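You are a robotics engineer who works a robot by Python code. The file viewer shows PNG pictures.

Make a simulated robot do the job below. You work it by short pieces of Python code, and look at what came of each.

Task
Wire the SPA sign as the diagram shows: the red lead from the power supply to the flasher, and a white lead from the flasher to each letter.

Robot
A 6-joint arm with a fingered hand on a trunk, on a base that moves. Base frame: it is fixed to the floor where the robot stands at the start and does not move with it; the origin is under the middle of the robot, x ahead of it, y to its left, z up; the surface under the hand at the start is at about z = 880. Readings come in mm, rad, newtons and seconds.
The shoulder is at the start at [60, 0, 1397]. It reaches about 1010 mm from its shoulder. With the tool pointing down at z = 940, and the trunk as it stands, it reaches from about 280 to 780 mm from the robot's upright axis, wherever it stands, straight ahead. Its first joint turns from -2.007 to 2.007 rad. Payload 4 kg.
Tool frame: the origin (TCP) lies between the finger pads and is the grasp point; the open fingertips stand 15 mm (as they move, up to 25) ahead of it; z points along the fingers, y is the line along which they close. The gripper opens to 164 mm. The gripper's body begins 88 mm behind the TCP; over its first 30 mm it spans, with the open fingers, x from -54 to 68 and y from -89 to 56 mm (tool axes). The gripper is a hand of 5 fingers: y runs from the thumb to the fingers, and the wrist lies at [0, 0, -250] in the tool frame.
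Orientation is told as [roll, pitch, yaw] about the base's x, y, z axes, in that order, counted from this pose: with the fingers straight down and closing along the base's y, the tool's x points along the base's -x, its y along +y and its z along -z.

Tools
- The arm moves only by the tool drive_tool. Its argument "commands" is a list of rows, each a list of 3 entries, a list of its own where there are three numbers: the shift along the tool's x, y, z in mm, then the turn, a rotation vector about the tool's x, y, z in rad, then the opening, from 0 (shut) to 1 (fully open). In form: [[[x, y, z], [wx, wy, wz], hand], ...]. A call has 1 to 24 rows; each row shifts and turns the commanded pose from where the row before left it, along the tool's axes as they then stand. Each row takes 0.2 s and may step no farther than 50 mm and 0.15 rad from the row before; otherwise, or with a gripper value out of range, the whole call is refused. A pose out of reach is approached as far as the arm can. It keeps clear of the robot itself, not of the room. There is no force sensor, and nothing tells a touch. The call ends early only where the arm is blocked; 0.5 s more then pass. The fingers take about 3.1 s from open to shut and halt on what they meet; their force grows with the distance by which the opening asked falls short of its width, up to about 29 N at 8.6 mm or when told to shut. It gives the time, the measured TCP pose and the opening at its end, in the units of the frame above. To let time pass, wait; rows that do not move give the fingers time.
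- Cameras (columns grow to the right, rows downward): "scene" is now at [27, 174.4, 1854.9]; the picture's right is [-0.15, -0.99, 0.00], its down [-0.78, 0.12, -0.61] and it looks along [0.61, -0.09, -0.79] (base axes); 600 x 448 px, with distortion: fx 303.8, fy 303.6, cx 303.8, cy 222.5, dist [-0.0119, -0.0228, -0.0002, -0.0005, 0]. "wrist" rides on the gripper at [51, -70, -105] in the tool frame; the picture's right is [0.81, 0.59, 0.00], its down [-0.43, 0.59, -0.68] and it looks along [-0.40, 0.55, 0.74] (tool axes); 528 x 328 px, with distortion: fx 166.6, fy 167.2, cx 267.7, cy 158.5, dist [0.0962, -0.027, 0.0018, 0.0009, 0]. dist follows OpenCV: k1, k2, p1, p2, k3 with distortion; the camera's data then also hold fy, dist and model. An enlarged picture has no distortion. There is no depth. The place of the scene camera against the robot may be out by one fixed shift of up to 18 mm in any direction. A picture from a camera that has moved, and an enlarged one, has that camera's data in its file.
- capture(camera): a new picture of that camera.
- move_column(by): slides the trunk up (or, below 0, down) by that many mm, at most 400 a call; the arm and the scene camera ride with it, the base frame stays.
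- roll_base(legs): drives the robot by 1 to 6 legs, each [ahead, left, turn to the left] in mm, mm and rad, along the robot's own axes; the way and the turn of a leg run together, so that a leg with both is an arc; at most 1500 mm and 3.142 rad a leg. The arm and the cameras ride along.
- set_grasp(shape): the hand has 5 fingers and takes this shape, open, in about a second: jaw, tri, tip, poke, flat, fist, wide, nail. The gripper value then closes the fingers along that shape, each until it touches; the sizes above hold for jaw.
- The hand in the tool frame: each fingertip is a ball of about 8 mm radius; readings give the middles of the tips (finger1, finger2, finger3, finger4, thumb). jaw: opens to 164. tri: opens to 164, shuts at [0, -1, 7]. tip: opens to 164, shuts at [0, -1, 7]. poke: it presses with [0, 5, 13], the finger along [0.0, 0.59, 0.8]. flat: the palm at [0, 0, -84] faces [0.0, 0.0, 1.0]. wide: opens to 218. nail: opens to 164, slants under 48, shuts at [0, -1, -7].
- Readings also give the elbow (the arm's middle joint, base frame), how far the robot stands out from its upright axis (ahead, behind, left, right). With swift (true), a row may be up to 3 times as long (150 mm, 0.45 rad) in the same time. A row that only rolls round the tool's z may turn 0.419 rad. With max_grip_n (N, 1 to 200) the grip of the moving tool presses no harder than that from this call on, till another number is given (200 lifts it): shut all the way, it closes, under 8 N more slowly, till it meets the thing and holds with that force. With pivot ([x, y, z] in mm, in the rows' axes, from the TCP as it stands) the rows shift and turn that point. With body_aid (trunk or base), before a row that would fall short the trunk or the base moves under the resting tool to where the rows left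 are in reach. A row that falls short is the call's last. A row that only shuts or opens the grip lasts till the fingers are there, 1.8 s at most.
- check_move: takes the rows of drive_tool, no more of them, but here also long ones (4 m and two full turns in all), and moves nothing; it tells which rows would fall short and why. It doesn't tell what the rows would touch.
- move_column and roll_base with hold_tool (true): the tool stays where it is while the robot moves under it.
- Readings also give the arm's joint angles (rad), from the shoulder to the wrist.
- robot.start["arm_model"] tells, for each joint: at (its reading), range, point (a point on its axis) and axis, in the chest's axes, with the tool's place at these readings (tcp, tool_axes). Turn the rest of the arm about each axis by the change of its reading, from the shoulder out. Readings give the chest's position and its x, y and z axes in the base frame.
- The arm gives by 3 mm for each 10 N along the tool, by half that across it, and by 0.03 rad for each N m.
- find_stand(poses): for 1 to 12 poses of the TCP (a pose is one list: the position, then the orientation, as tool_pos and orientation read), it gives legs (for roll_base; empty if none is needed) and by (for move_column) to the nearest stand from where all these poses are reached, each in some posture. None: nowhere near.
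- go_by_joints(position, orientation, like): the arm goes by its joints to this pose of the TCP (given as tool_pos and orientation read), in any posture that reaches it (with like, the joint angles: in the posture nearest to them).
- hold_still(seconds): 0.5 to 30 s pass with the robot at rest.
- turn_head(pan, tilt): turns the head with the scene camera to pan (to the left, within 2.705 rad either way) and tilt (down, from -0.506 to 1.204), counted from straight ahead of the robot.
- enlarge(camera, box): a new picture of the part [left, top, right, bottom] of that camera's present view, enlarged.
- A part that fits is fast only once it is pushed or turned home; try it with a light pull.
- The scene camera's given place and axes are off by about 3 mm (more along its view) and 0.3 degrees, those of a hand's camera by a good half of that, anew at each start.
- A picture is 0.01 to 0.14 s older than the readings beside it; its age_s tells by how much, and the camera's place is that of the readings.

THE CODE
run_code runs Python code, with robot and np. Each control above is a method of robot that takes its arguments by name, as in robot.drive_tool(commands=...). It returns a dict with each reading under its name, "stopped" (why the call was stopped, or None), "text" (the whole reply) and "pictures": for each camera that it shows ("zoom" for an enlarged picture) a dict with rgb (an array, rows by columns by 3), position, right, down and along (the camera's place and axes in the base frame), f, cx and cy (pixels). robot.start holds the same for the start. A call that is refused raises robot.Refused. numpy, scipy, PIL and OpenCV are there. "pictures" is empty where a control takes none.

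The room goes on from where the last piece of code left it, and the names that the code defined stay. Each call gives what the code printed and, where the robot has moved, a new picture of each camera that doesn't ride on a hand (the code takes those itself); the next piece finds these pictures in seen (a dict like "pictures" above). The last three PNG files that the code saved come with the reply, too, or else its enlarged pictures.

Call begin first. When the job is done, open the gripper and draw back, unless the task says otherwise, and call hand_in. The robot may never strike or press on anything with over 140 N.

Request:
begin()

```text
The code runs in /workdir/runs/start0.
clock: 0.0
tool_pos: [517.8, 41.9, 1341.2]
orientation: [-0.003, 0.002, 0.0]
gripper_width: 163.9
shape: jaw
fingertips: [[84.7, -28.1, 7.6], [53.6, 72.9, 7.5], [-52.3, 71.9, 6.2], [-85.3, -28.5, 6.8], [1.1, -89.7, 6.6]]
joint angles: [-0.091, 0.119, 0.0, 1.925, 0.0, 1.098, -1.48]
elbow: [140.7, 6.9, 1745.1]
trunk travel left (down, up): [-925.0, 65.0]
robot x, y, heading: [-2.0, 1.9, -0.002]
stands out: [615.0, 308.0, 308.0, 308.0]
chest position: [1.5, 1.4, 1397.0]
chest axes: [[1.0, 0.0, -0.001], [0.0, 1.0, -0.001], [0.001, 0.001, 1.0]]
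head pan, tilt: [-0.15, 0.909]
at 0 s; pictures: scene
```

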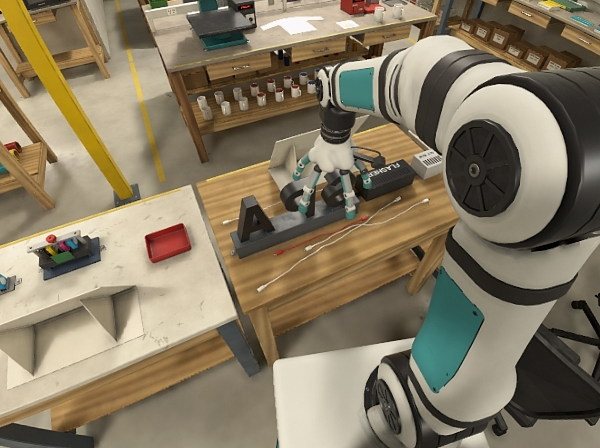

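```python
import numpy as np, cv2
from PIL import Image
print(robot.start.keys())
print(robot.start['arm_model'])
print(robot.start['text'])
def save(p,name):
    Image.fromarray(np.asarray(p['rgb']).astype(np.uint8)).save(name)
r=robot.enlarge(camera='scene',box=[200,110,460,320]); print(r['text']); save(r['pictures']['zoom'],'a.png')
print({k:v for k,v in r['pictures']['zoom'].items() if k!='rgb'}, r['pictures']['zoom']['rgb'].shape)
r=robot.capture(camera='wrist'); save(r['pictures']['wrist'],'b.png')
print({k:v for k,v in r['pictures']['wrist'].items() if k!='rgb'})
```

```text
dict_keys(['stopped', 'text', 'clock', 'tool_pos', 'orientation', 'gripper_width', 'shape', 'fingertips', 'joint angles', 'elbow', 'trunk travel left (down, up)', 'robot x, y, heading', 'stands out', 'chest position', 'chest axes', 'head pan, tilt', 'pictures', 'arm_model'])
{'at': [-0.09006, 0.11938, 0.0, 1.92457, -0.00017, 1.09764, -1.48074], 'range': [[-1.95477, 1.95477], [-0.31416, 2.70526], [0.0, 0.0], [0.03491, 2.56563], [-2.86234, 2.86234], [-1.41372, 1.41372], [-3.00197, 3.00197]], 'point': [[58.6, -1.3, -99.6], [58.5, -1.4, 0.4], [71.0, -0.3, 105.5], [138.6, 5.6, 346.1], [271.0, 17.5, 322.0], [514.8, 39.7, 197.0], [514.9, 39.7, 127.0]], 'axis': [[0.001, 0.001, -1.0], [-0.0899, 0.9959, 0.0009], [0.0, 0.0, 0.0], [-0.0899, 0.9959, 0.0009], [0.887, 0.0805, -0.4547], [-0.09, 0.9959, 0.0008], [0.0011, 0.0009, -1.0]], 'slides': [False, False, False, False, False, False, False], 'tcp': [515.1, 39.9, -53.0], 'tool_axes': [[-1.0, 0.0001, -0.0011], [0.0, 1.0, 0.0009], [0.0011, 0.0009, -1.0]]}
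clock: 0.0
tool_pos: [517.8, 41.9, 1341.2]
orientation: [-0.003, 0.002, 0.0]
gripper_width: 163.9
shape: jaw
fingertips: [[84.7, -28.1, 7.6], [53.6, 72.9, 7.5], [-52.3, 71.9, 6.2], [-85.3, -28.5, 6.8], [1.1, -89.7, 6.6]]
joint angles: [-0.091, 0.119, 0.0, 1.925, 0.0, 1.098, -1.48]
elbow: [140.7, 6.9, 1745.1]
trunk travel left (down, up): [-925.0, 65.0]
robot x, y, heading: [-2.0, 1.9, -0.002]
stands out: [615.0, 308.0, 308.0, 308.0]
chest position: [1.5, 1.4, 1397.0]
chest axes: [[1.0, 0.0, -0.001], [0.0, 1.0, -0.001], [0.001, 0.001, 1.0]]
head pan, tilt: [-0.15, 0.909]
2.11 times; it has an f, cx and cy of its own
{'position': array([  27. ,  174.4, 1854.9]), 'right': array([-0.1495, -0.9888,  0.0011]), 'down': array([-0.7811,  0.1174, -0.6132]), 'along': array([ 0.6062, -0.0925, -0.7899]), 'f': 640.1, 'cx': 243.4, 'cy': 239.3, 'age_s': 0.041} (447, 600, 3)
{'position': array([ 466.9,  -27.2, 1446.4]), 'right': array([-0.8093,  0.5874,  0.0014]), 'down': array([0.4336, 0.5958, 0.676 ]), 'along': array([ 0.3963,  0.5477, -0.737 ]), 'f': 166.6, 'cx': 267.7, 'cy': 158.5, 'fy': 167.2, 'dist': array([ 0.0962, -0.027 ,  0.0018,  0.0009,  0.    ]), 'model': 'radial', 'age_s': 0.03}
at 0 s; pictures: a.png, b.png
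```

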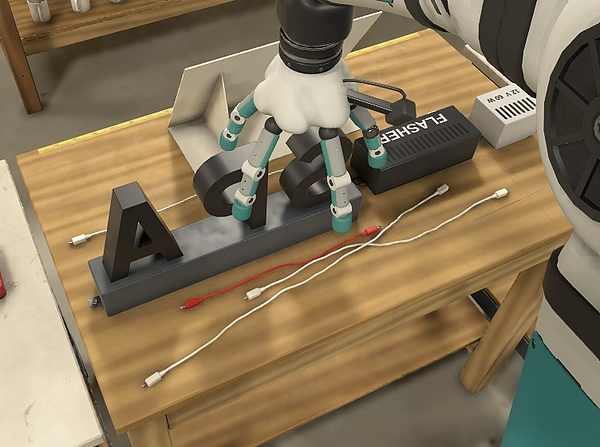

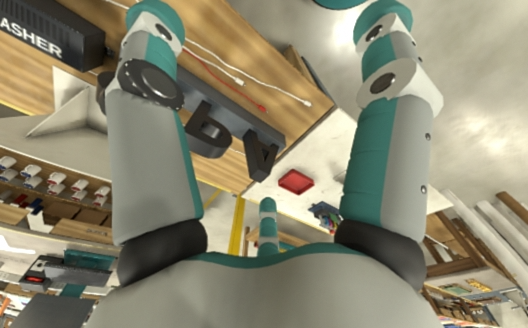

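```python
ims=[]
for pan,tilt in [(1.2,0.7),(0.3,0.55),(-0.9,0.6),(-1.8,0.7),(2.3,0.7),(-2.6,0.7)]:
    r=robot.turn_head(pan=pan,tilt=tilt)
    p=r['pictures'].get('scene') or robot.capture(camera='scene')['pictures']['scene']
    ims.append(p)
    print(pan,tilt,p['position'],p['along'],r['clock'])
A=[np.asarray(p['rgb']) for p in ims]
Image.fromarray(np.hstack(A[:2])).save('a.png')
Image.fromarray(np.hstack(A[2:4])).save('b.png')
Image.fromarray(np.hstack(A[4:])).save('c.png')
look0=ims
```

```text
1.2 0.7 [ -22.3  279.4 1874.2] [ 0.2768  0.7117 -0.6456] 1.9
0.3 0.55 [  42.4  218.4 1889.5] [ 0.8136  0.2512 -0.5244] 3.5
-0.9 0.6 [   6.   106.3 1884.5] [ 0.5114 -0.6478 -0.5647] 5.3
-1.8 0.7 [ -80.4   91.1 1874.5] [-0.1733 -0.7455 -0.6435] 6.9
2.3 0.7 [-123.9  261.1 1874.4] [-0.5096  0.5702 -0.6444] 10.6
-2.6 0.7 [-142.8  136.5 1874.5] [-0.6565 -0.3942 -0.6431] 14.9
at 15 s; pictures: scene, a.png, b.png, c.png
```

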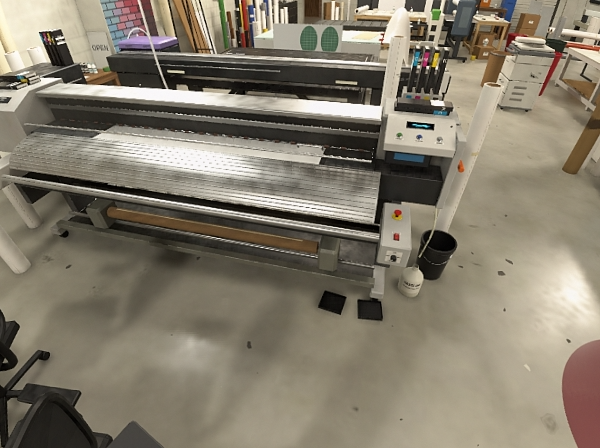

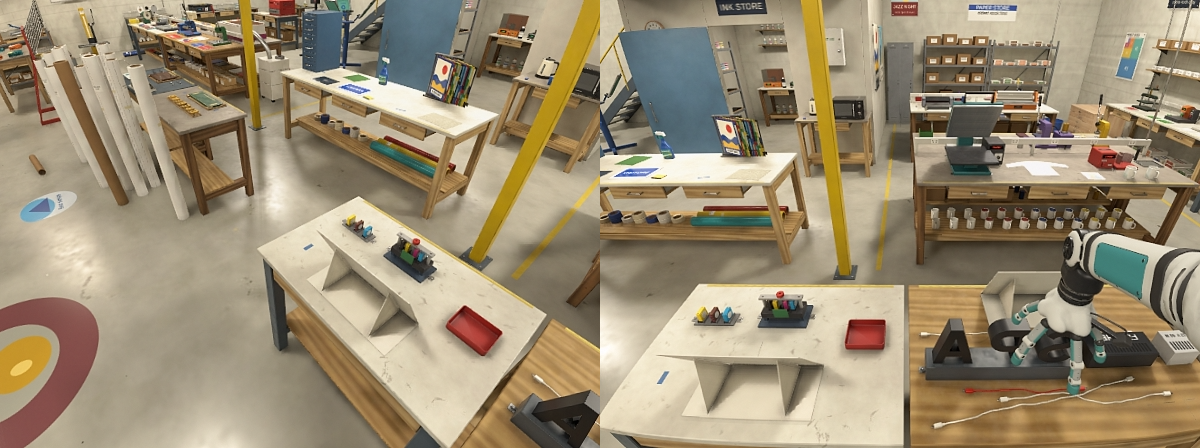

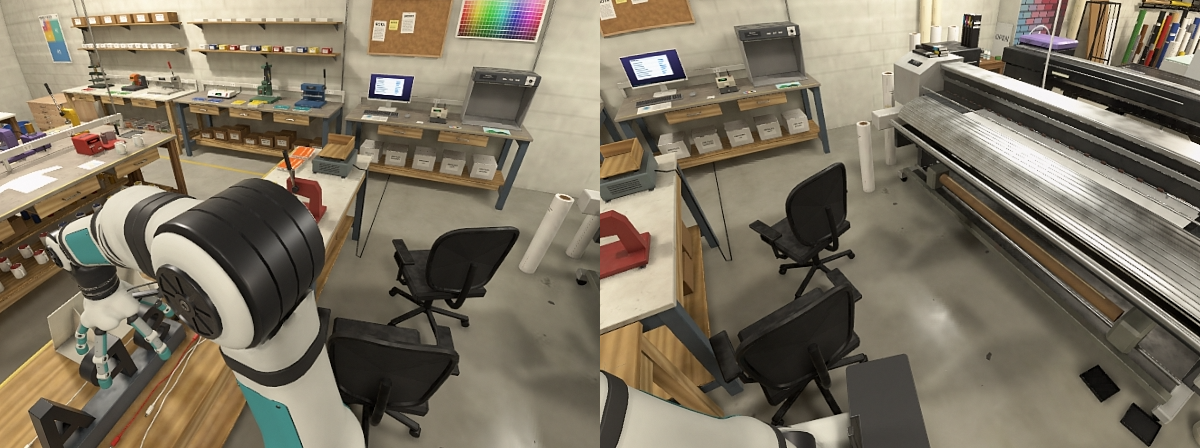

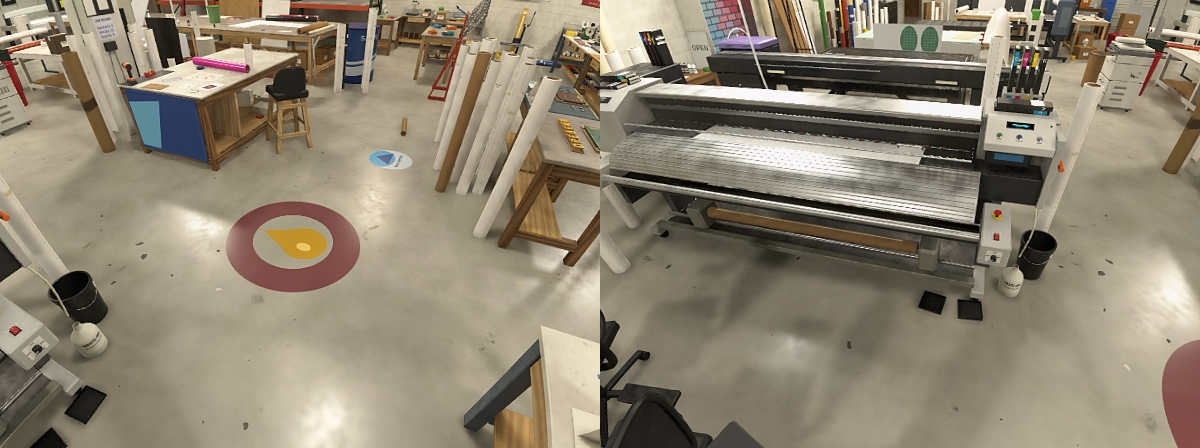

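```python
from scipy.spatial.transform import Rotation as Rot
np.set_printoptions(precision=3,suppress=True,linewidth=160)
def ray(p,u,v):
    fx=p['f']; fy=p.get('fy',fx)
    K=np.array([[fx,0,p['cx']],[0,fy,p['cy']],[0,0,1.]])
    d=np.asarray(p.get('dist',np.zeros(5)),float)
    n=cv2.undistortPointsIter(np.array([[[u,v]]],float),K,d,None,None,(3,100,1e-9))[0,0]
    w=n[0]*np.asarray(p['right'])+n[1]*np.asarray(p['down'])+np.asarray(p['along'])
    return np.asarray(p['position'],float),w/np.linalg.norm(w)
def onz(p,u,v,z):
    o,w=ray(p,u,v); return o+w*(z-o[2])/w[2]
def proj(p,X):
    X=np.atleast_2d(np.asarray(X,float))-p['position']
    c=np.stack([X@p['right'],X@p['down'],X@p['along']],1)
    x=c[:,0]/c[:,2]; y=c[:,1]/c[:,2]
    k1,k2,p1,p2,k3=p.get('dist',np.zeros(5))
    r2=x*x+y*y; s=1+k1*r2+k2*r2*r2+k3*r2**3
    xd=x*s+2*p1*x*y+p2*(r2+2*x*x); yd=y*s+p1*(r2+2*y*y)+2*p2*x*y
    return np.stack([p['f']*xd+p['cx'],p.get('fy',p['f'])*yd+p['cy']],1)
def tri(obs):
    A=np.zeros((3,3));b=np.zeros(3);R=[]
    for p,u,v in obs:
        o,w=ray(p,u,v);M=np.eye(3)-np.outer(w,w);A+=M;b+=M@o;R.append((o,M))
    X=np.linalg.solve(A,b)
    return X,[round(float(np.linalg.norm(M@(X-o))),2) for o,M in R]
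def topview(p,z,x0,x1,y0,y1,res):
    # picture: up = +x, left = +y
    xs=np.arange(x1,x0,-res); ys=np.arange(y1,y0,-res)
    X,Y=np.meshgrid(xs,ys,indexing='ij')
    P=np.stack([X.ravel(),Y.ravel(),np.full(X.size,z)],1)
    D=P-p['position']; dz=D@p['along']
    uv=proj(p,P)
    rr=np.hypot(D@p['right'],D@p['down'])/np.maximum(dz,1e-6)
    uv[(dz<=0)|(rr>1.9 if p['f']<200 else rr>1.35)]=-100
    m=uv.reshape(X.shape+(2,)).astype(np.float32)
    return cv2.remap(np.asarray(p['rgb']),m[...,0],m[...,1],cv2.INTER_CUBIC)
p=look0[0]
for n,(u,v,z) in dict(wb_nearleft=(257,249,880),wb_farleft=(334,197,880),wb_leg=(280,350,0),col=(474,260,0),nextleg=(427,217,0),nextleg2=(467,199,0),nextleg3=(288,138,0),woodleg=(205,214,0),woodleg2=(250,195,0),roll=(184,219,0)).items(): print(n,onz(p,u,v,z))
p=look0[1]
for n,(u,v,z) in dict(col=(246,278,0),colr=(258,280,0),coll=(233,280,0),muglegL=(320,262,0),wbfarR=(304,287,880),wbfarL=(98,285,880),sbfarL=(309,286,880),nextleg=(187,262,0),nextleg2=(209,229,0)).items(): print(n,onz(p,u,v,z))
p=robot.start['pictures']['scene']
for n,(u,v,z) in dict(sb_farL=(196,183,880),sb_nearL=(243,313,880),sb_farR=(393,123,880),mugleg=(205,162,0),col=(127,196,0)).items(): print(n,onz(p,u,v,z))
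M=None
for p in look0:
    t=topview(p,0,-2000,4000,-2500,4000,8)
    M=t if M is None else np.where((M.sum(2)>0)[...,None],M,t)
M=M.copy()
for x in range(-2000,4001,1000): cv2.line(M,(0,int((4000-x)/8)),(M.shape[1],int((4000-x)/8)),(255,0,0),1)
for y in range(-2000,4001,1000): cv2.line(M,(int((4000-y)/8),0),(int((4000-y)/8),M.shape[0]),(255,0,0),1)
Image.fromarray(M).save('a.png')
```

```text
wb_nearleft [ 135.083 1277.664  880.   ]
wb_farleft [ 643.076 1520.884  880.   ]
wb_leg [ 180.75  1222.628    0.   ]
col [1934.197 1372.066    0.   ]
nextleg [1935.379 1984.491   -0.   ]
nextleg2 [2530.404 2076.296    0.   ]
nextleg3 [1249.442 4168.245    0.   ]
woodleg [ -82.288 2822.386    0.   ]
woodleg2 [ 410.291 2980.141   -0.   ]
roll [-283.188 2817.317    0.   ]
col [1891.395 1342.233    0.   ]
colr [1899.503 1226.213    0.   ]
coll [1831.999 1442.91     0.   ]
muglegL [2315.586  753.804    0.   ]
wbfarR [1054.619  529.636  880.   ]
wbfarL [ 771.092 1473.8    880.   ]
sbfarL [1068.038  509.014  880.   ]
nextleg [1928.276 1998.79    -0.   ]
nextleg2 [2515.742 2119.79     0.   ]
sb_farL [1071.516  508.727  880.   ]
sb_nearL [430.556 315.391 880.   ]
sb_farR [1384.936 -526.15   880.   ]
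mugleg [2278.937  746.96     0.   ]
col [1946.283 1373.223    0.   ]
at 15 s; pictures: a.png
```

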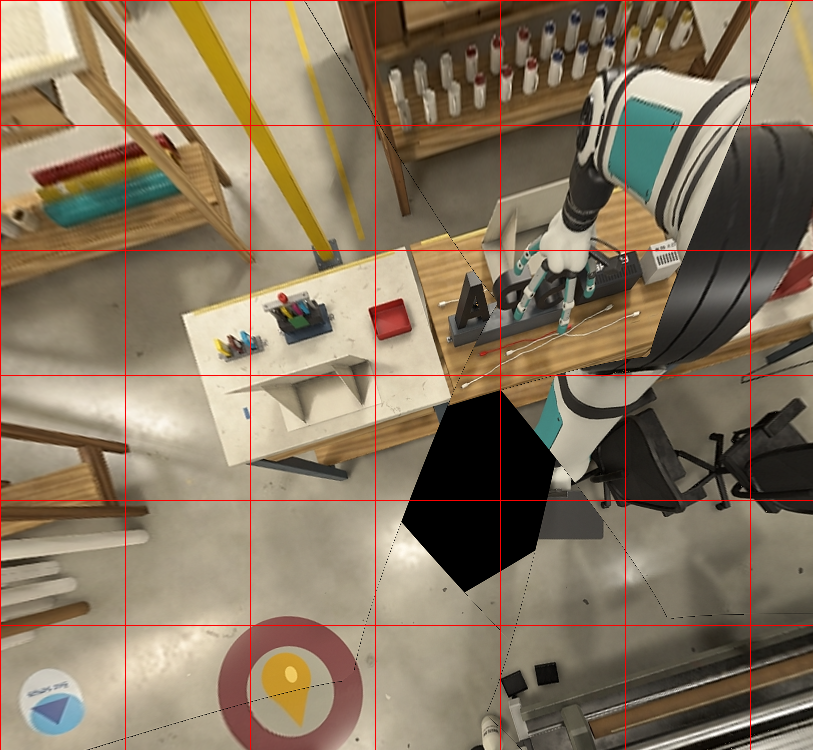

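```python
R0=np.diag([-1.,1,-1])
S={'r':None,'g':1.0}
def upd(r):
    if 'tool_pos' in r: S['r']=r
    if r.get('stopped'): print('STOPPED:',r['stopped'])
    return r
def Rof(o): return Rot.from_euler('xyz',o).as_matrix()@R0
def oof(R): return Rot.from_matrix(R@R0.T).as_euler('xyz')
def pose(): 
    r=S['r']; return np.array(r['tool_pos'],float),Rof(r['orientation'])
def rows_to(p0,Ra,p1,Rb,g,step=40,rstep=0.12):
    rv=Rot.from_matrix(Ra.T@Rb).as_rotvec()
    n=int(max(1,np.ceil(np.linalg.norm(p1-p0)/step),np.ceil(np.linalg.norm(rv)/rstep)))
    rows=[];R=Ra.copy()
    for i in range(n):
        d=R.T@((p1-p0)/n); rows.append([d.tolist(),(rv/n).tolist(),float(g)]); R=R@Rot.from_rotvec(rv/n).as_matrix()
    return rows
def drive(rows,**kw):
    r=None
    for i in range(0,len(rows),24):
        r=upd(robot.drive_tool(commands=rows[i:i+24],**kw))
        if r.get('stopped'): print(r['text']); break
    return r
def goto(p=None,R=None,g=None,step=40,rstep=0.12,**kw):
    p0,Ra=pose()
    if g is not None: S['g']=g
    p=p0 if p is None else np.array(p,float); R=Ra if R is None else R
    return drive(rows_to(p0,Ra,p,R,S['g'],step,rstep),**kw)
def check(p,R):
    p0,Ra=pose()
    r=robot.check_move(commands=rows_to(p0,Ra,np.array(p,float),R,S['g'],200,0.5)); return r['text']
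def st():
    r=S['r']
    print({k:r.get(k) for k in ['clock','tool_pos','orientation','gripper_width','joint angles','robot x, y, heading','trunk travel left (down, up)','stands out']})
def cap(c): return robot.capture(camera=c)['pictures'][c]
def zoom(c,box): return robot.enlarge(camera=c,box=[int(b) for b in box])['pictures']['zoom']
r=upd(robot.turn_head(pan=0.0,tilt=0.85)); print(r['text'])
print(check([300,-420,1400],Rof([0,0,-0.9])))
```

```text
clock: 17.6
tool_pos: [517.5, 42.0, 1341.3]
orientation: [-0.003, 0.002, 0.0]
gripper_width: 163.9
shape: jaw
fingertips: [[84.7, -28.1, 7.6], [53.6, 72.9, 7.5], [-52.3, 71.9, 6.2], [-85.3, -28.5, 6.8], [1.1, -89.7, 6.6]]
joint angles: [-0.091, 0.119, 0.0, 1.925, -0.002, 1.1, -1.48]
elbow: [140.7, 6.9, 1745.1]
trunk travel left (down, up): [-925.0, 65.0]
robot x, y, heading: [-2.0, 1.9, -0.002]
stands out: [614.0, 308.0, 308.0, 308.0]
chest position: [1.5, 1.4, 1397.0]
chest axes: [[1.0, 0.0, -0.001], [0.0, 1.0, -0.001], [0.001, 0.001, 1.0]]
head pan, tilt: [0.0, 0.85]
every row is in reach
fingertips at the last pose, as now bent (base frame): [[224.0, -372.0, 1393.0], [323.0, -334.0, 1393.0], [389.0, -417.0, 1393.0], [330.0, -505.0, 1393.0], [228.0, -477.0, 1393.0]]
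at 18 s; pictures: scene
```

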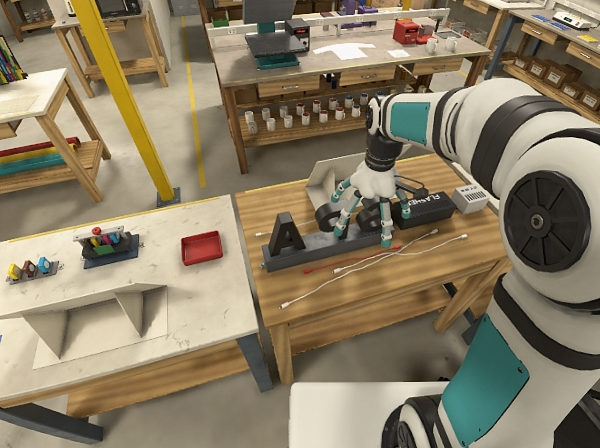

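```python
goto([330,-380,1380],Rof([0,0,-0.9])); st()
z1=zoom('scene',[245,145,505,325]); save(z1,'a.png')
z2=zoom('scene',[250,150,390,280]); save(z2,'b.png')
z3=zoom('scene',[370,150,500,260]); save(z3,'c.png')
back0=[z1,z2,z3]
```

```text
{'clock': 20.6, 'tool_pos': [329.6, -381.3, 1378.5], 'orientation': [0.01, 0.004, -0.899], 'gripper_width': 163.9, 'joint angles': [0.96, 0.11, 0.0, 1.841, 0.007, 1.194, -1.635], 'robot x, y, heading': [-2.0, 1.9, -0.002], 'trunk travel left (down, up)': [-925.0, 65.0], 'stands out': [429.0, 308.0, 308.0, 477.0]}
at 21 s; pictures: scene, a.png, b.png, c.png
```

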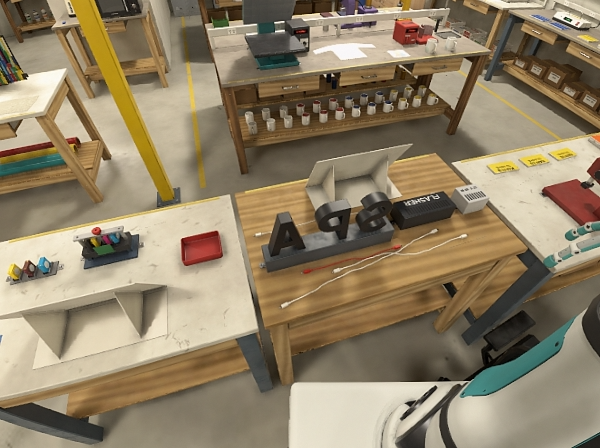

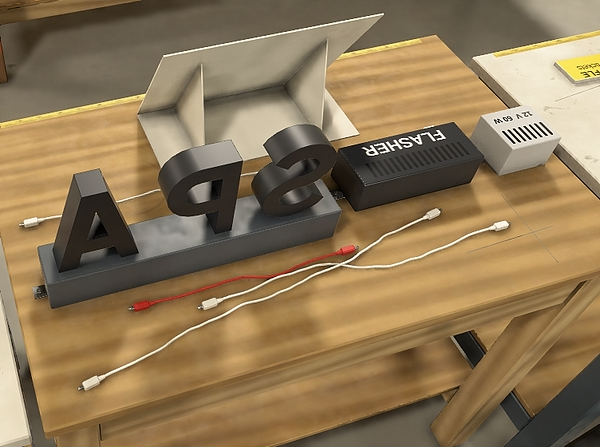

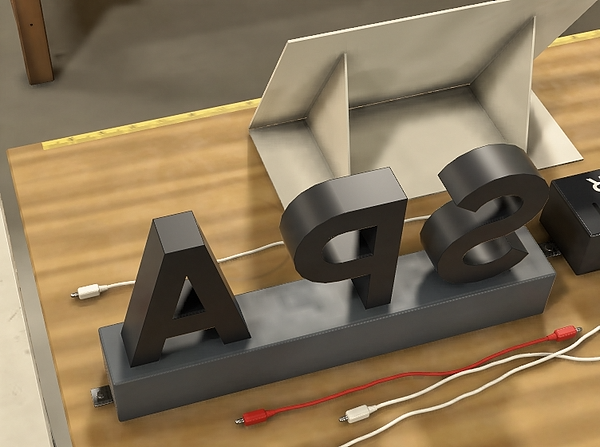

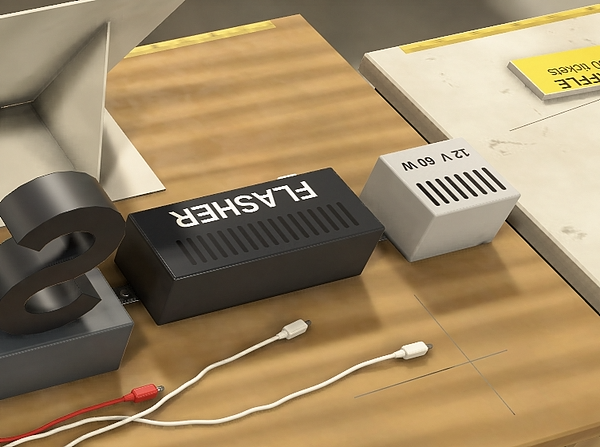

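```python
TH=0.298
U=np.array([np.cos(TH),np.sin(TH),0]);V=np.array([-np.sin(TH),np.cos(TH),0]);Z=np.array([0,0,1.])
B=np.stack([U,V,Z],1)
def W(u,v,z=0): return B@np.array([u,v,z],float)
def Bf(X): return np.asarray(X,float)@B
def wrap(a): return (a+np.pi)%(2*np.pi)-np.pi
def base():
    x,y,h=S['r']['robot x, y, heading']; q=Bf([x,y,0]); return np.array([q[0],q[1],wrap(h-TH)])
def base_to(u,v,h=None,**kw):
    b=base(); d=np.array([u-b[0],v-b[1]]); c,s=np.cos(b[2]),np.sin(b[2])
    a,l=c*d[0]+s*d[1],-s*d[0]+c*d[1]
    n=int(np.ceil(np.hypot(a,l)/1400)) or 1
    legs=[[a/n,l/n,0]]*n if np.hypot(a,l)>2 else []
    if h is not None and abs(wrap(h-b[2]))>0.004: legs.append([0,0,float(wrap(h-b[2]))])
    if legs: r=upd(robot.roll_base(legs=[[float(x) for x in L] for L in legs],**kw))
    print('base',base())
goto([330,-150,1400],Rof([0,0,-0.4])); st()
base_to(-100,400,0)
base_to(-100,1900,0)
upd(robot.turn_head(pan=0.0,tilt=0.75)); st()
```

```text
{'clock': 22.9, 'tool_pos': [330.7, -175.5, 1397.7], 'orientation': [-0.002, 0.004, -0.459], 'gripper_width': 163.9, 'joint angles': [0.576, -0.311, 0.0, 2.218, -0.003, 1.236, -1.684], 'robot x, y, heading': [-2.0, 1.9, -0.002], 'trunk travel left (down, up)': [-925.0, 65.0], 'stands out': [422.0, 308.0, 308.0, 308.0]}
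base [-99.135 394.18    0.001]
base [-102.289 1897.148    0.002]
{'clock': 36.5, 'tool_pos': [-281.8, 1712.3, 1397.5], 'orientation': [-0.004, 0.004, -0.157], 'gripper_width': 163.9, 'joint angles': [0.576, -0.311, 0.0, 2.218, -0.003, 1.236, -1.686], 'robot x, y, heading': [-654.7, 1783.1, 0.3], 'trunk travel left (down, up)': [-925.0, 65.0], 'stands out': [422.0, 325.0, 317.0, 317.0]}
at 36 s; pictures: scene
```

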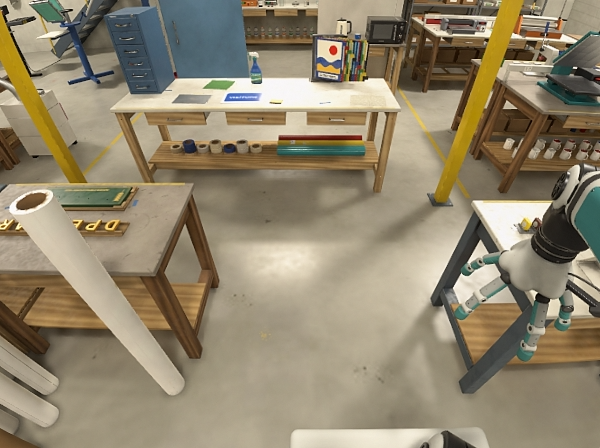

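```python
p=seen['scene']
for n,(u,v,z) in dict(col=(440,200,0),colbl=(432,206,0),colbr=(453,206,0),wbleg=(438,304,0),wbleg2=(466,393,0),woodleg=(196,358,0),roll=(176,395,0),nextleg=(378,192,0)).items(): print(n,Bf(onz(p,u,v,z)))
base_to(1650,1880,0)
base_to(1650,1880,-np.pi/2)
upd(robot.turn_head(pan=0.0,tilt=0.8)); st()
```

```text
col [2273.273  747.365    0.   ]
colbl [2180.6    855.196   -0.   ]
colbr [2181.757  650.76     0.   ]
wbleg [1104.695 1140.325    0.   ]
wbleg2 [ 521.756 1159.171    0.   ]
woodleg [ 721.616 2743.98     0.   ]
roll [ 510.104 2804.33     0.   ]
nextleg [2399.165 1337.823    0.   ]
base [1653.355 1877.615    0.   ]
base [1644.282 1878.728   -1.587]
{'clock': 53.0, 'tool_pos': [949.5, 1913.7, 1397.1], 'orientation': [-0.005, 0.003, -1.74], 'gripper_width': 163.9, 'joint angles': [0.576, -0.311, 0.0, 2.218, -0.003, 1.236, -1.686], 'robot x, y, heading': [1020.2, 2278.7, -1.289], 'trunk travel left (down, up)': [-925.0, 65.0], 'stands out': [422.0, 353.0, 319.0, 321.0]}
at 53 s; pictures: scene
```

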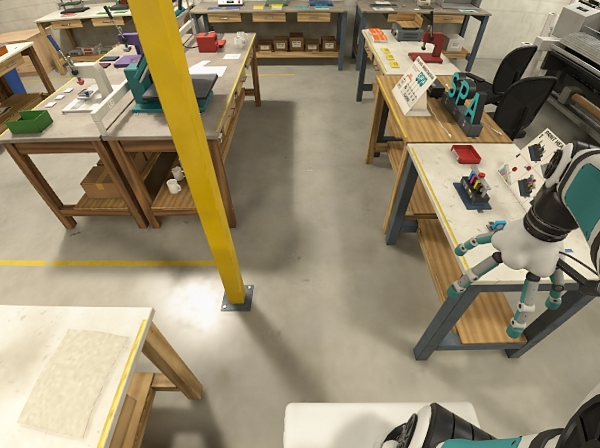

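```python
p=seen['scene']
for n,(u,v,z) in dict(colr=(251,310,0),colr2=(253,287,0),wbleg=(417,358,0),wbleg2=(388,243,0),mug=(233,226,0),wbcorner=(469,285,880),wbcorner2=(406,144,880)).items(): print(n,Bf(onz(p,u,v,z)))
base_to(1690,1200,-np.pi/2)
base_to(1690,0,-np.pi/2)
base_to(1760,-250,-np.pi/2)
base_to(1760,-250,np.pi)
upd(robot.turn_head(pan=0.0,tilt=0.85)); st()
```

```text
colr [2180.161  846.401    0.   ]
colr2 [2186.163  667.823   -0.   ]
wbleg [1149.034 1170.836    0.   ]
wbleg2 [1144.727  265.418    0.   ]
mug [2421.057   68.078    0.   ]
wbcorner [1202.943 1221.896  880.   ]
wbcorner2 [1202.112  225.477  880.   ]
base [1697.617 1196.813   -1.564]
base [1689.403    5.938   -1.571]
base [1761.499 -247.396   -1.572]
base [1760.651 -255.609    3.132]
{'clock': 73.2, 'tool_pos': [1387.9, 350.0, 1396.4], 'orientation': [-0.004, 0.004, 2.975], 'gripper_width': 163.9, 'joint angles': [0.576, -0.311, 0.0, 2.218, -0.003, 1.236, -1.686], 'robot x, y, heading': [1758.1, 272.6, -2.851], 'trunk travel left (down, up)': [-925.0, 65.0], 'stands out': [422.0, 333.0, 321.0, 321.0]}
at 73 s; pictures: scene
```

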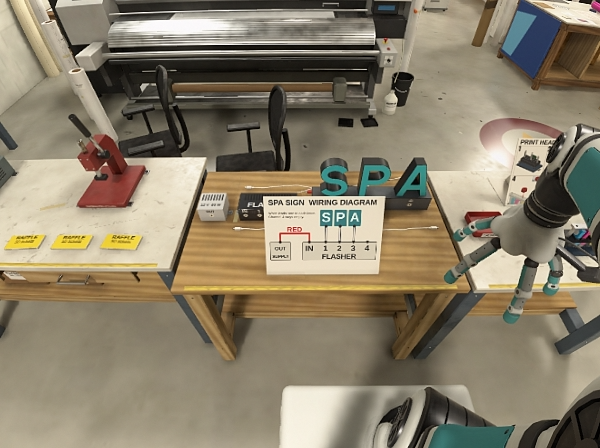

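```python
z1=zoom('scene',[250,180,400,285]); save(z1,'a.png')
z2=zoom('scene',[185,170,305,250]); save(z2,'b.png')
z3=zoom('scene',[310,150,460,250]); save(z3,'c.png')
front0=[z1,z2,z3]
```

```text
at 73 s; pictures: a.png, b.png, c.png
```

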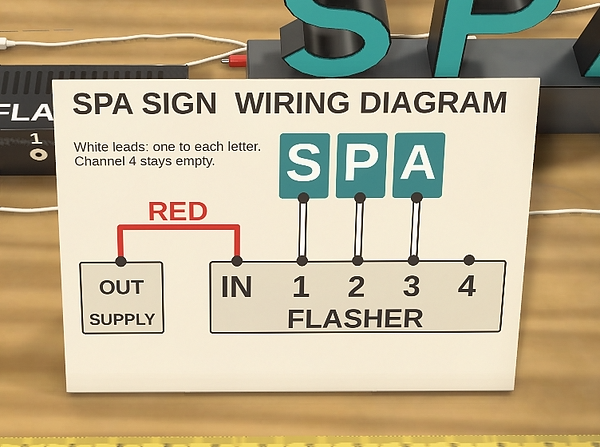

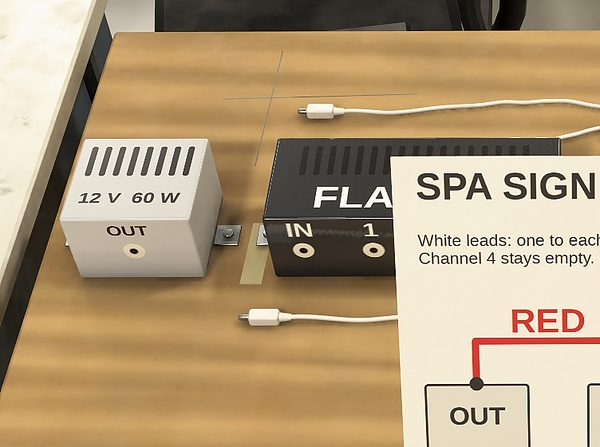

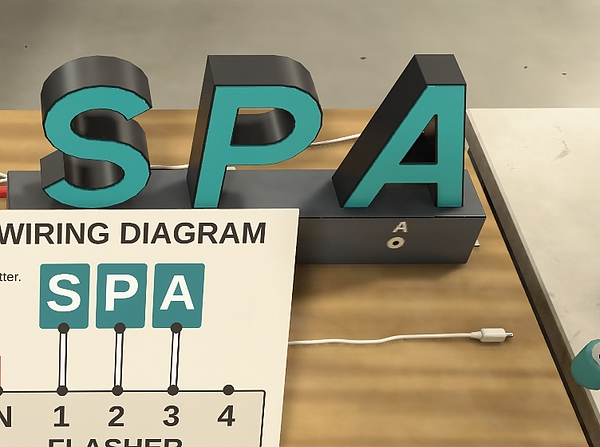

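```python
def look_at(X,dp=0,dt=0):
    # turn the head toward a world point
    for i in range(2):
        p=cap('scene'); d=np.asarray(X)-p['position']; h=S['r']['robot x, y, heading'][2]
        pan=wrap(np.arctan2(d[1],d[0])-h)+dp; tilt=np.arctan2(-d[2],np.hypot(d[0],d[1]))+dt
        upd(robot.turn_head(pan=float(np.clip(pan,-2.7,2.7)),tilt=float(np.clip(tilt,-0.5,1.2))))
def zoom_at(X,half=50,cam='scene',p=None):
    p=p or cap(cam); u,v=proj(p,X)[0]; H,Wd=p['rgb'].shape[:2]
    hh=half*H/Wd
    u=np.clip(u,half,Wd-half); v=np.clip(v,hh,H-hh)
    return zoom(cam,[round(u-half),round(v-hh),round(u+half),round(v+hh)])
z=front0[0]
for n,(u,v,zz) in dict(cardBL=(66,391,882),cardBR=(513,390,882),edge=(300,446,880)).items(): print(n,Bf(onz(z,u,v,zz)))
z=front0[1]
for n,(u,v,zz) in dict(supBL=(80,276,880),supBR=(205,276,880),flBL=(275,276,880),plugF=(262,317,886),plugB=(320,111,886),corner=(115,33,880)).items(): print(n,Bf(onz(z,u,v,zz)))
z=front0[2]
for n,(u,v,zz) in dict(signBR=(469,263,880),plugF=(493,335,886)).items(): print(n,Bf(onz(z,u,v,zz)))
base_to(1600,-950,np.pi)
look_at(W(850,-300,900)); st()
L1=zoom_at(W(850,-250,900),130); save(L1,'a.png')
L2=zoom_at(W(830,-450,900),55); save(L2,'b.png')
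```

```text
cardBL [1127.175 -571.882  882.   ]
cardBR [1127.974 -154.631  882.   ]
edge [1184.392 -356.342  880.   ]
supBL [ 854.825 -876.303  880.   ]
supBR [ 855.296 -768.212  880.   ]
flBL [ 855.561 -707.677  880.   ]
plugF [ 906.935 -710.762  886.   ]
plugB [ 651.036 -691.345  886.   ]
corner [ 527.185 -912.683  880.   ]
signBR [795.195 122.582 880.   ]
plugF [906.067 115.661 886.   ]
base [1603.347 -938.731   -3.136]
{'clock': 80.1, 'tool_pos': [1440.4, -362.5, 1396.6], 'orientation': [-0.004, 0.005, 2.987], 'gripper_width': 163.9, 'joint angles': [0.576, -0.311, 0.0, 2.218, -0.003, 1.236, -1.686], 'robot x, y, heading': [1808.3, -426.6, -2.838], 'trunk travel left (down, up)': [-925.0, 65.0], 'stands out': [422.0, 339.0, 308.0, 321.0]}
at 80 s; pictures: scene, a.png, b.png
```

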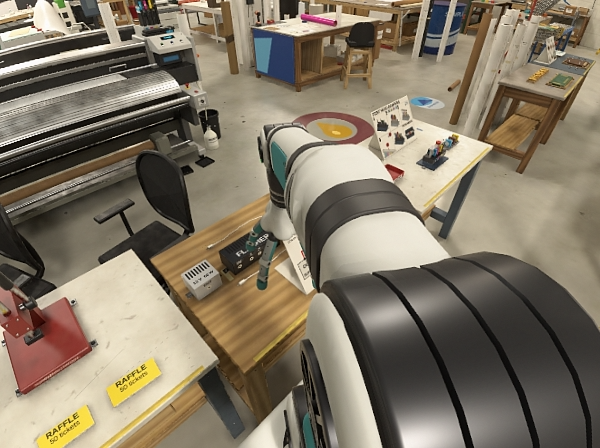

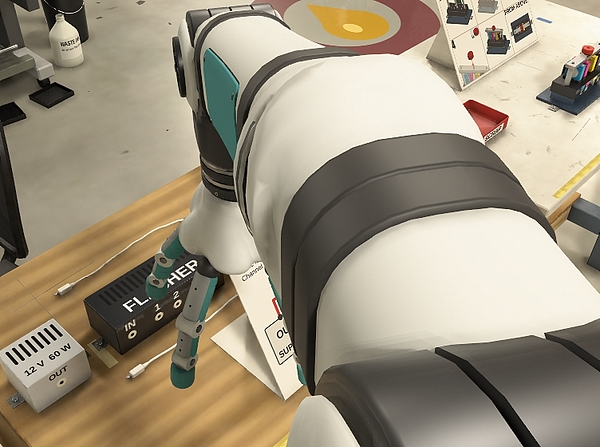

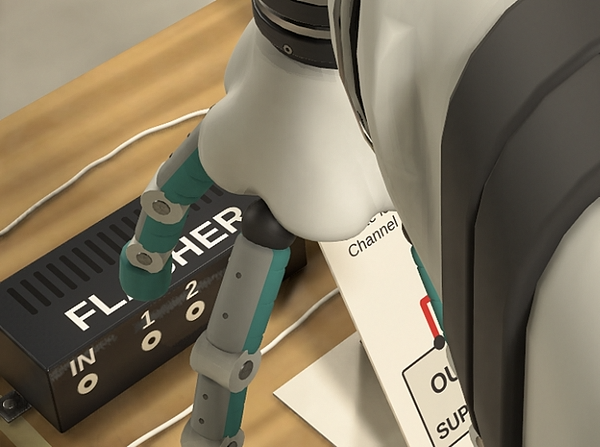

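```python
def robot_frame():
    x,y,h=S['r']['robot x, y, heading']; return np.array([x,y,0.]),Rot.from_euler('z',h).as_matrix()
def park(az=-1.4,rad=450,z=1400):
    o,Rr=robot_frame(); p,R=pose(); q=Rr.T@(p-o)
    a0=np.arctan2(q[1],q[0]-0); r0=np.hypot(q[0],q[1]); n=int(np.ceil(abs(az-a0)/0.3)) or 1
    rows=[];pc,Rc=p,R
    for i in range(1,n+1):
        a=a0+(az-a0)*i/n; rr=r0+(rad-r0)*i/n
        pn=o+Rr@np.array([rr*np.cos(a),rr*np.sin(a),q[2]+(z-q[2])*i/n]); Rn=Rot.from_euler('z',a-a0).as_matrix()@R
        rows+=rows_to(pc,Rc,pn,Rn,S['g']); pc,Rc=pn,Rn
    return drive(rows)
park(-1.6,470); st()
look_at(W(850,-400,900))
L1=zoom_at(W(850,-350,900),130); save(L1,'a.png')
L2=zoom_at(W(850,-620,900),55); save(L2,'b.png')
L3=zoom_at(W(820,-250,900),55); save(L3,'c.png')
```

```text
{'clock': 84.0, 'tool_pos': [1679.7, 25.8, 1399.9], 'orientation': [-0.001, 0.007, 1.862], 'gripper_width': 163.9, 'joint angles': [1.724, 0.129, 0.0, 1.763, -0.003, 1.255, -1.71], 'robot x, y, heading': [1808.3, -426.6, -2.838], 'trunk travel left (down, up)': [-925.0, 65.0], 'stands out': [308.0, 339.0, 308.0, 570.0]}
at 86 s; pictures: scene, a.png, b.png, c.png
```

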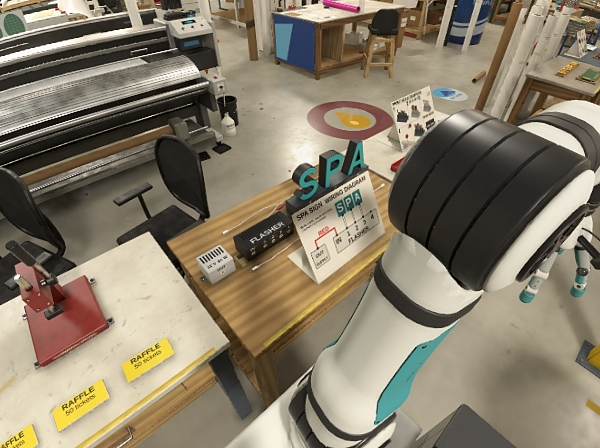

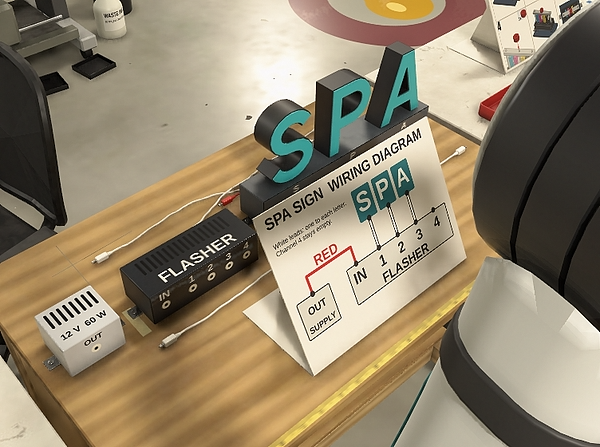

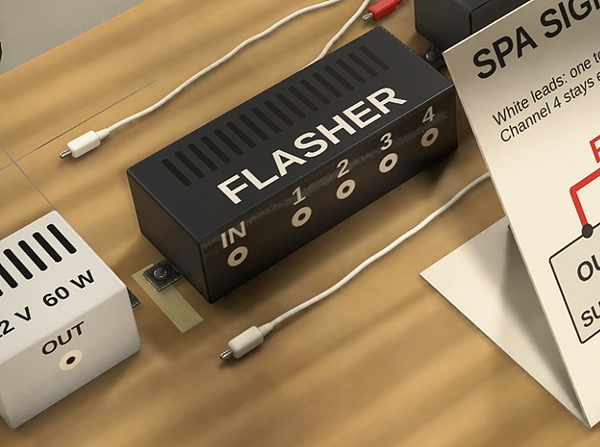

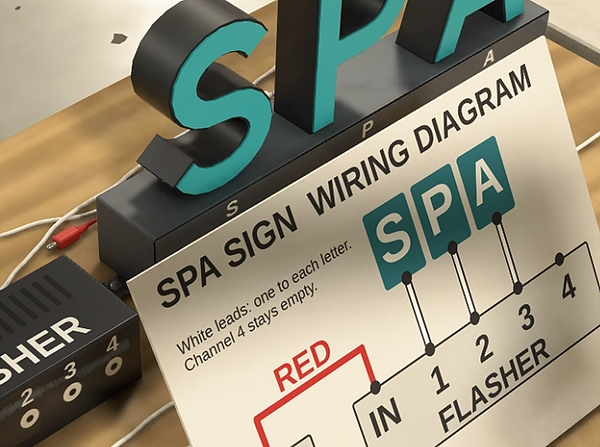

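```python
base_to(1600,-400,np.pi)
look_at(W(850,-400,900))
M0=cap('scene')
M1=zoom_at(W(850,-350,900),150); save(M1,'a.png')
base_to(1600,450,np.pi)
look_at(W(850,-200,900)); st()
R1=zoom_at(W(850,-300,900),130); save(R1,'b.png')
R2=zoom_at(W(820,-130,900),55); save(R2,'c.png')
```

```text
base [1599.338 -403.776    3.141]
base [1593.703  456.599   -3.139]
{'clock': 100.0, 'tool_pos': [1265.0, 1361.4, 1399.2], 'orientation': [-0.004, 0.005, 1.859], 'gripper_width': 163.9, 'joint angles': [1.724, 0.131, 0.0, 1.763, -0.003, 1.255, -1.71], 'robot x, y, heading': [1389.5, 904.4, -2.841], 'trunk travel left (down, up)': [-925.0, 65.0], 'stands out': [308.0, 339.0, 308.0, 570.0]}
at 100 s; pictures: scene, a.png, b.png, c.png
```

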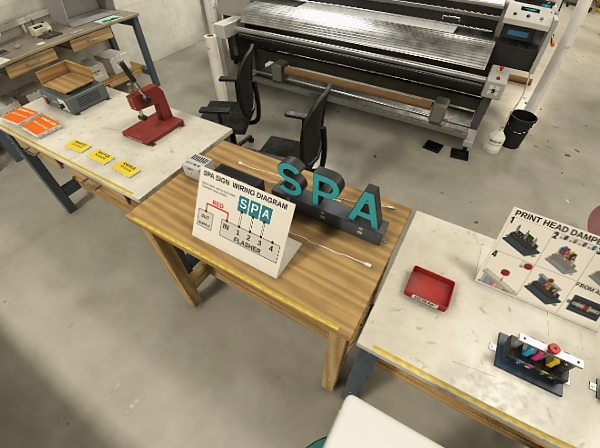

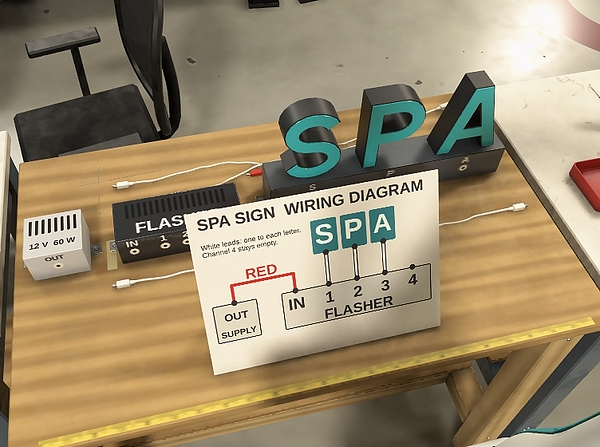

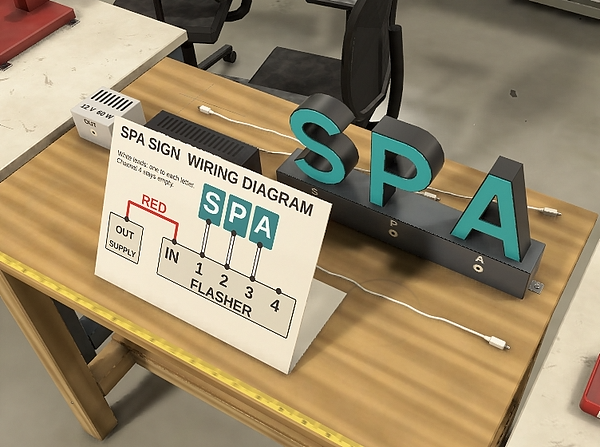

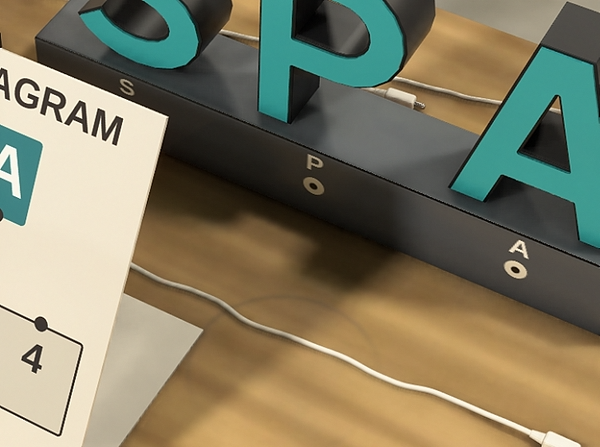

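```python
def T(n,obs):
    X,e=tri(obs); print(n,Bf(X).round(1),e); return Bf(X)
f0,f1,f2=front0
T('OUT',[(f1,134,251),(L2,70,360),(M1,58,265),(R1,94,131)])
T('IN',[(f1,303,250),(L2,237,257),(M1,134,250)])
T('1',[(f1,373,250),(L2,301,216),(M1,166,246)])
T('A',[(f2,396,243),(R2,515,270),(M1,463,167)])
T('cardTL',[(f0,52,79),(L2,443,52),(M1,184,213),(R1,113,118)])
T('cardTR',[(f0,539,79),(L3,543,37),(M1,439,169),(R2,168,116)])
T('cardBL',[(f0,66,391),(L1,314,376),(M1,214,375),(R1,95,274)])
T('cardBR',[(f0,513,390),(L1,467,258),(M1,440,326),(R1,288,374)])
print('foot',Bf(onz(L2,419,273,883)),Bf(onz(R2,203,330,883)))
T('Ptop',[(f2,203,85),(R1,373,131),(M1,371,104)])
T('Slabel',[(L3,232,208),(R2,127,87),(M1,312,187)])
T('Plabel',[(L3,366,129),(R2,315,162),(M1,391,174)])
T('Alabel',[(L3,489,58),(R2,518,248),(f2,401,227)])
T('signTL',[(L3,155,243),(R2,36,38)])
T('flTL',[(f1,263,218),(L2,199,248)])
T('supTR',[(f1,203,219),(L2,126,287)])
b=back0[0]
pts=dict(red=[(139,305),(200,298),(250,283),(300,268),(347,250)],
 w1=[(209,304),(250,289),(300,269),(360,266),(430,252),(470,242),(499,226)],
 w2=[(91,383),(150,353),(215,314),(290,289),(350,260),(390,233),(432,214)])
for k,v in pts.items():
    P=np.array([Bf(onz(b,u,w,884)) for u,w in v]); print(k,P[0],P[-1],np.linalg.norm(np.diff(P,axis=0),axis=1).sum())
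Image.fromarray(np.asarray(zoom_at(W(650,-300,900),55)['rgb'])).save('a.png')
```

```text
OUT [ 848.2 -825.2  905.9] [0.97, 2.06, 0.41, 2.88]
IN [ 849.2 -680.6  906.4] [0.2, 2.03, 2.21]
1 [ 850.7 -619.9  906.6] [0.85, 0.32, 0.98]
A [790.4  33.9 908.6] [0.88, 0.24, 0.67]
cardTL [ 975.4 -572.  1136.7] [1.14, 0.5, 4.0, 4.92]
cardTR [ 974.3 -152.6 1136.2] [1.18, 2.29, 1.81, 2.07]
cardBL [1124.  -572.1  875.7] [0.79, 1.89, 0.58, 1.59]
cardBR [1125.  -152.6  876.2] [0.63, 2.56, 0.83, 2.61]
foot [ 940.084 -576.616  883.   ] [ 937.478 -149.548  883.   ]
Ptop [ 764.4 -198.3 1107.1] [6.13, 1.35, 5.23]
Slabel [ 789.8 -306.1  931.6] [1.53, 1.24, 0.79]
Plabel [ 790.  -136.3  931.5] [1.25, 2.94, 2.1]
Alabel [791.4  32.6 932.7] [1.81, 1.36, 0.59]
signTL [ 788.6 -393.5  942.6] [1.98, 1.98]
flTL [ 849.2 -709.4  941.4] [3.08, 3.08]
supTR [ 834.  -764.9  926.2] [1.97, 1.97]
red [668.537 -19.045 884.   ] [ 669.086 -400.882  884.   ] 383.92909369633117
w1 [ 636.603 -129.832  884.   ] [ 637.003 -689.108  884.   ] 565.4157069757958
w2 [558.343  91.367 884.   ] [ 696.903 -589.434  884.   ] 697.3418689912698
at 100 s; pictures: a.png
```

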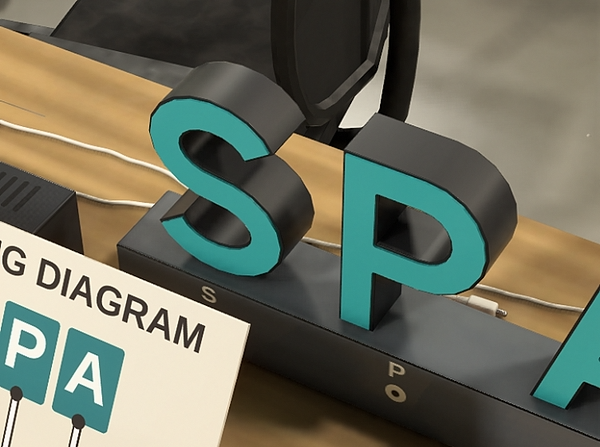

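```python
base_to(1640,-500,np.pi)
park(-0.1,520,1400)
def Rb(yaw=0,tilt=0,roll=0):
    # bench-frame tool orientation: yaw=0 -> tool x along +u, y along -v, z down. tilt>0 leans the wrist toward +u
    M=np.array([[1,0,0],[0,-1,0],[0,0,-1.]]).T
    return B@Rot.from_euler('y',tilt).as_matrix()@Rot.from_euler('x',roll).as_matrix()@Rot.from_euler('z',yaw).as_matrix()@M
print(Bf(pose()[0]),B.T@pose()[1])
goto(W(1100,-640,1330),Rb()); st()
look_at(pose()[0]+[0,0,60])
ims=[]
for sh,g in [('tri',0.15),('tip',0.15),('nail',0.15)]:
    upd(robot.set_grasp(shape=sh)); print(sh,'open',S['r']['fingertips'])
    S['g']=g; drive([[[0,0,0],[0,0,0],g]]*3); print(sh,g,S['r']['gripper_width'],S['r']['fingertips'])
    a=zoom_at(pose()[0]+[0,0,60],90); w=cap('wrist')
    im=np.zeros((448,1128,3),np.uint8); im[:a['rgb'].shape[0],:a['rgb'].shape[1]]=a['rgb']; im[:328,600:]=w['rgb']
    Image.fromarray(im).save(sh+'.png')
```

```text
base [1643.324 -503.067    3.138]
[1128.854 -451.961 1396.9  ] [[ 0.995 -0.097  0.003]
 [-0.097 -0.995  0.003]
 [ 0.003 -0.003 -1.   ]]
{'clock': 112.6, 'tool_pos': [1238.9, -287.7, 1331.1], 'orientation': [-0.001, 0.002, -2.844], 'gripper_width': 163.9, 'joint angles': [-0.281, 0.236, 0.0, 1.806, -0.002, 1.1, -1.292], 'robot x, y, heading': [1718.7, 1.6, -2.847], 'trunk travel left (down, up)': [-925.0, 65.0], 'stands out': [637.0, 341.0, 308.0, 315.0]}
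tri open [[110.8, -36.5, -9.7], [53.6, 72.9, 7.5], [-52.3, 71.9, 6.2], [-111.4, -35.3, -9.9], [1.1, -89.7, 6.6]]
tri 0.15 25.5 [[112.9, -36.9, -10.6], [11.8, 16.1, 6.3], [-12.0, 16.4, 6.0], [-112.5, -36.5, -10.9], [0.5, -19.7, 5.9]]
tip open [[112.9, -36.9, -10.6], [52.7, 70.8, 6.8], [-50.5, 70.8, 8.5], [-113.0, -36.9, -11.0], [-0.1, -89.1, 7.3]]
tip 0.15 25.1 [[113.3, -35.8, -11.0], [12.1, 16.6, 6.2], [-12.4, 15.4, 5.6], [-113.0, -36.9, -11.0], [-0.1, -20.1, 6.8]]
nail open [[113.3, -35.8, -11.0], [50.6, 70.3, 7.9], [-50.7, 70.3, 7.9], [-113.0, -36.9, -11.0], [-0.1, -90.0, 6.8]]
nail 0.15 24.7 [[112.7, -37.1, -10.7], [12.2, 17.3, -7.5], [-12.2, 15.6, -7.5], [-111.9, -36.3, -9.0], [0.6, -21.1, -7.4]]
at 129 s; pictures: scene, tri.png, tip.png, nail.png
```

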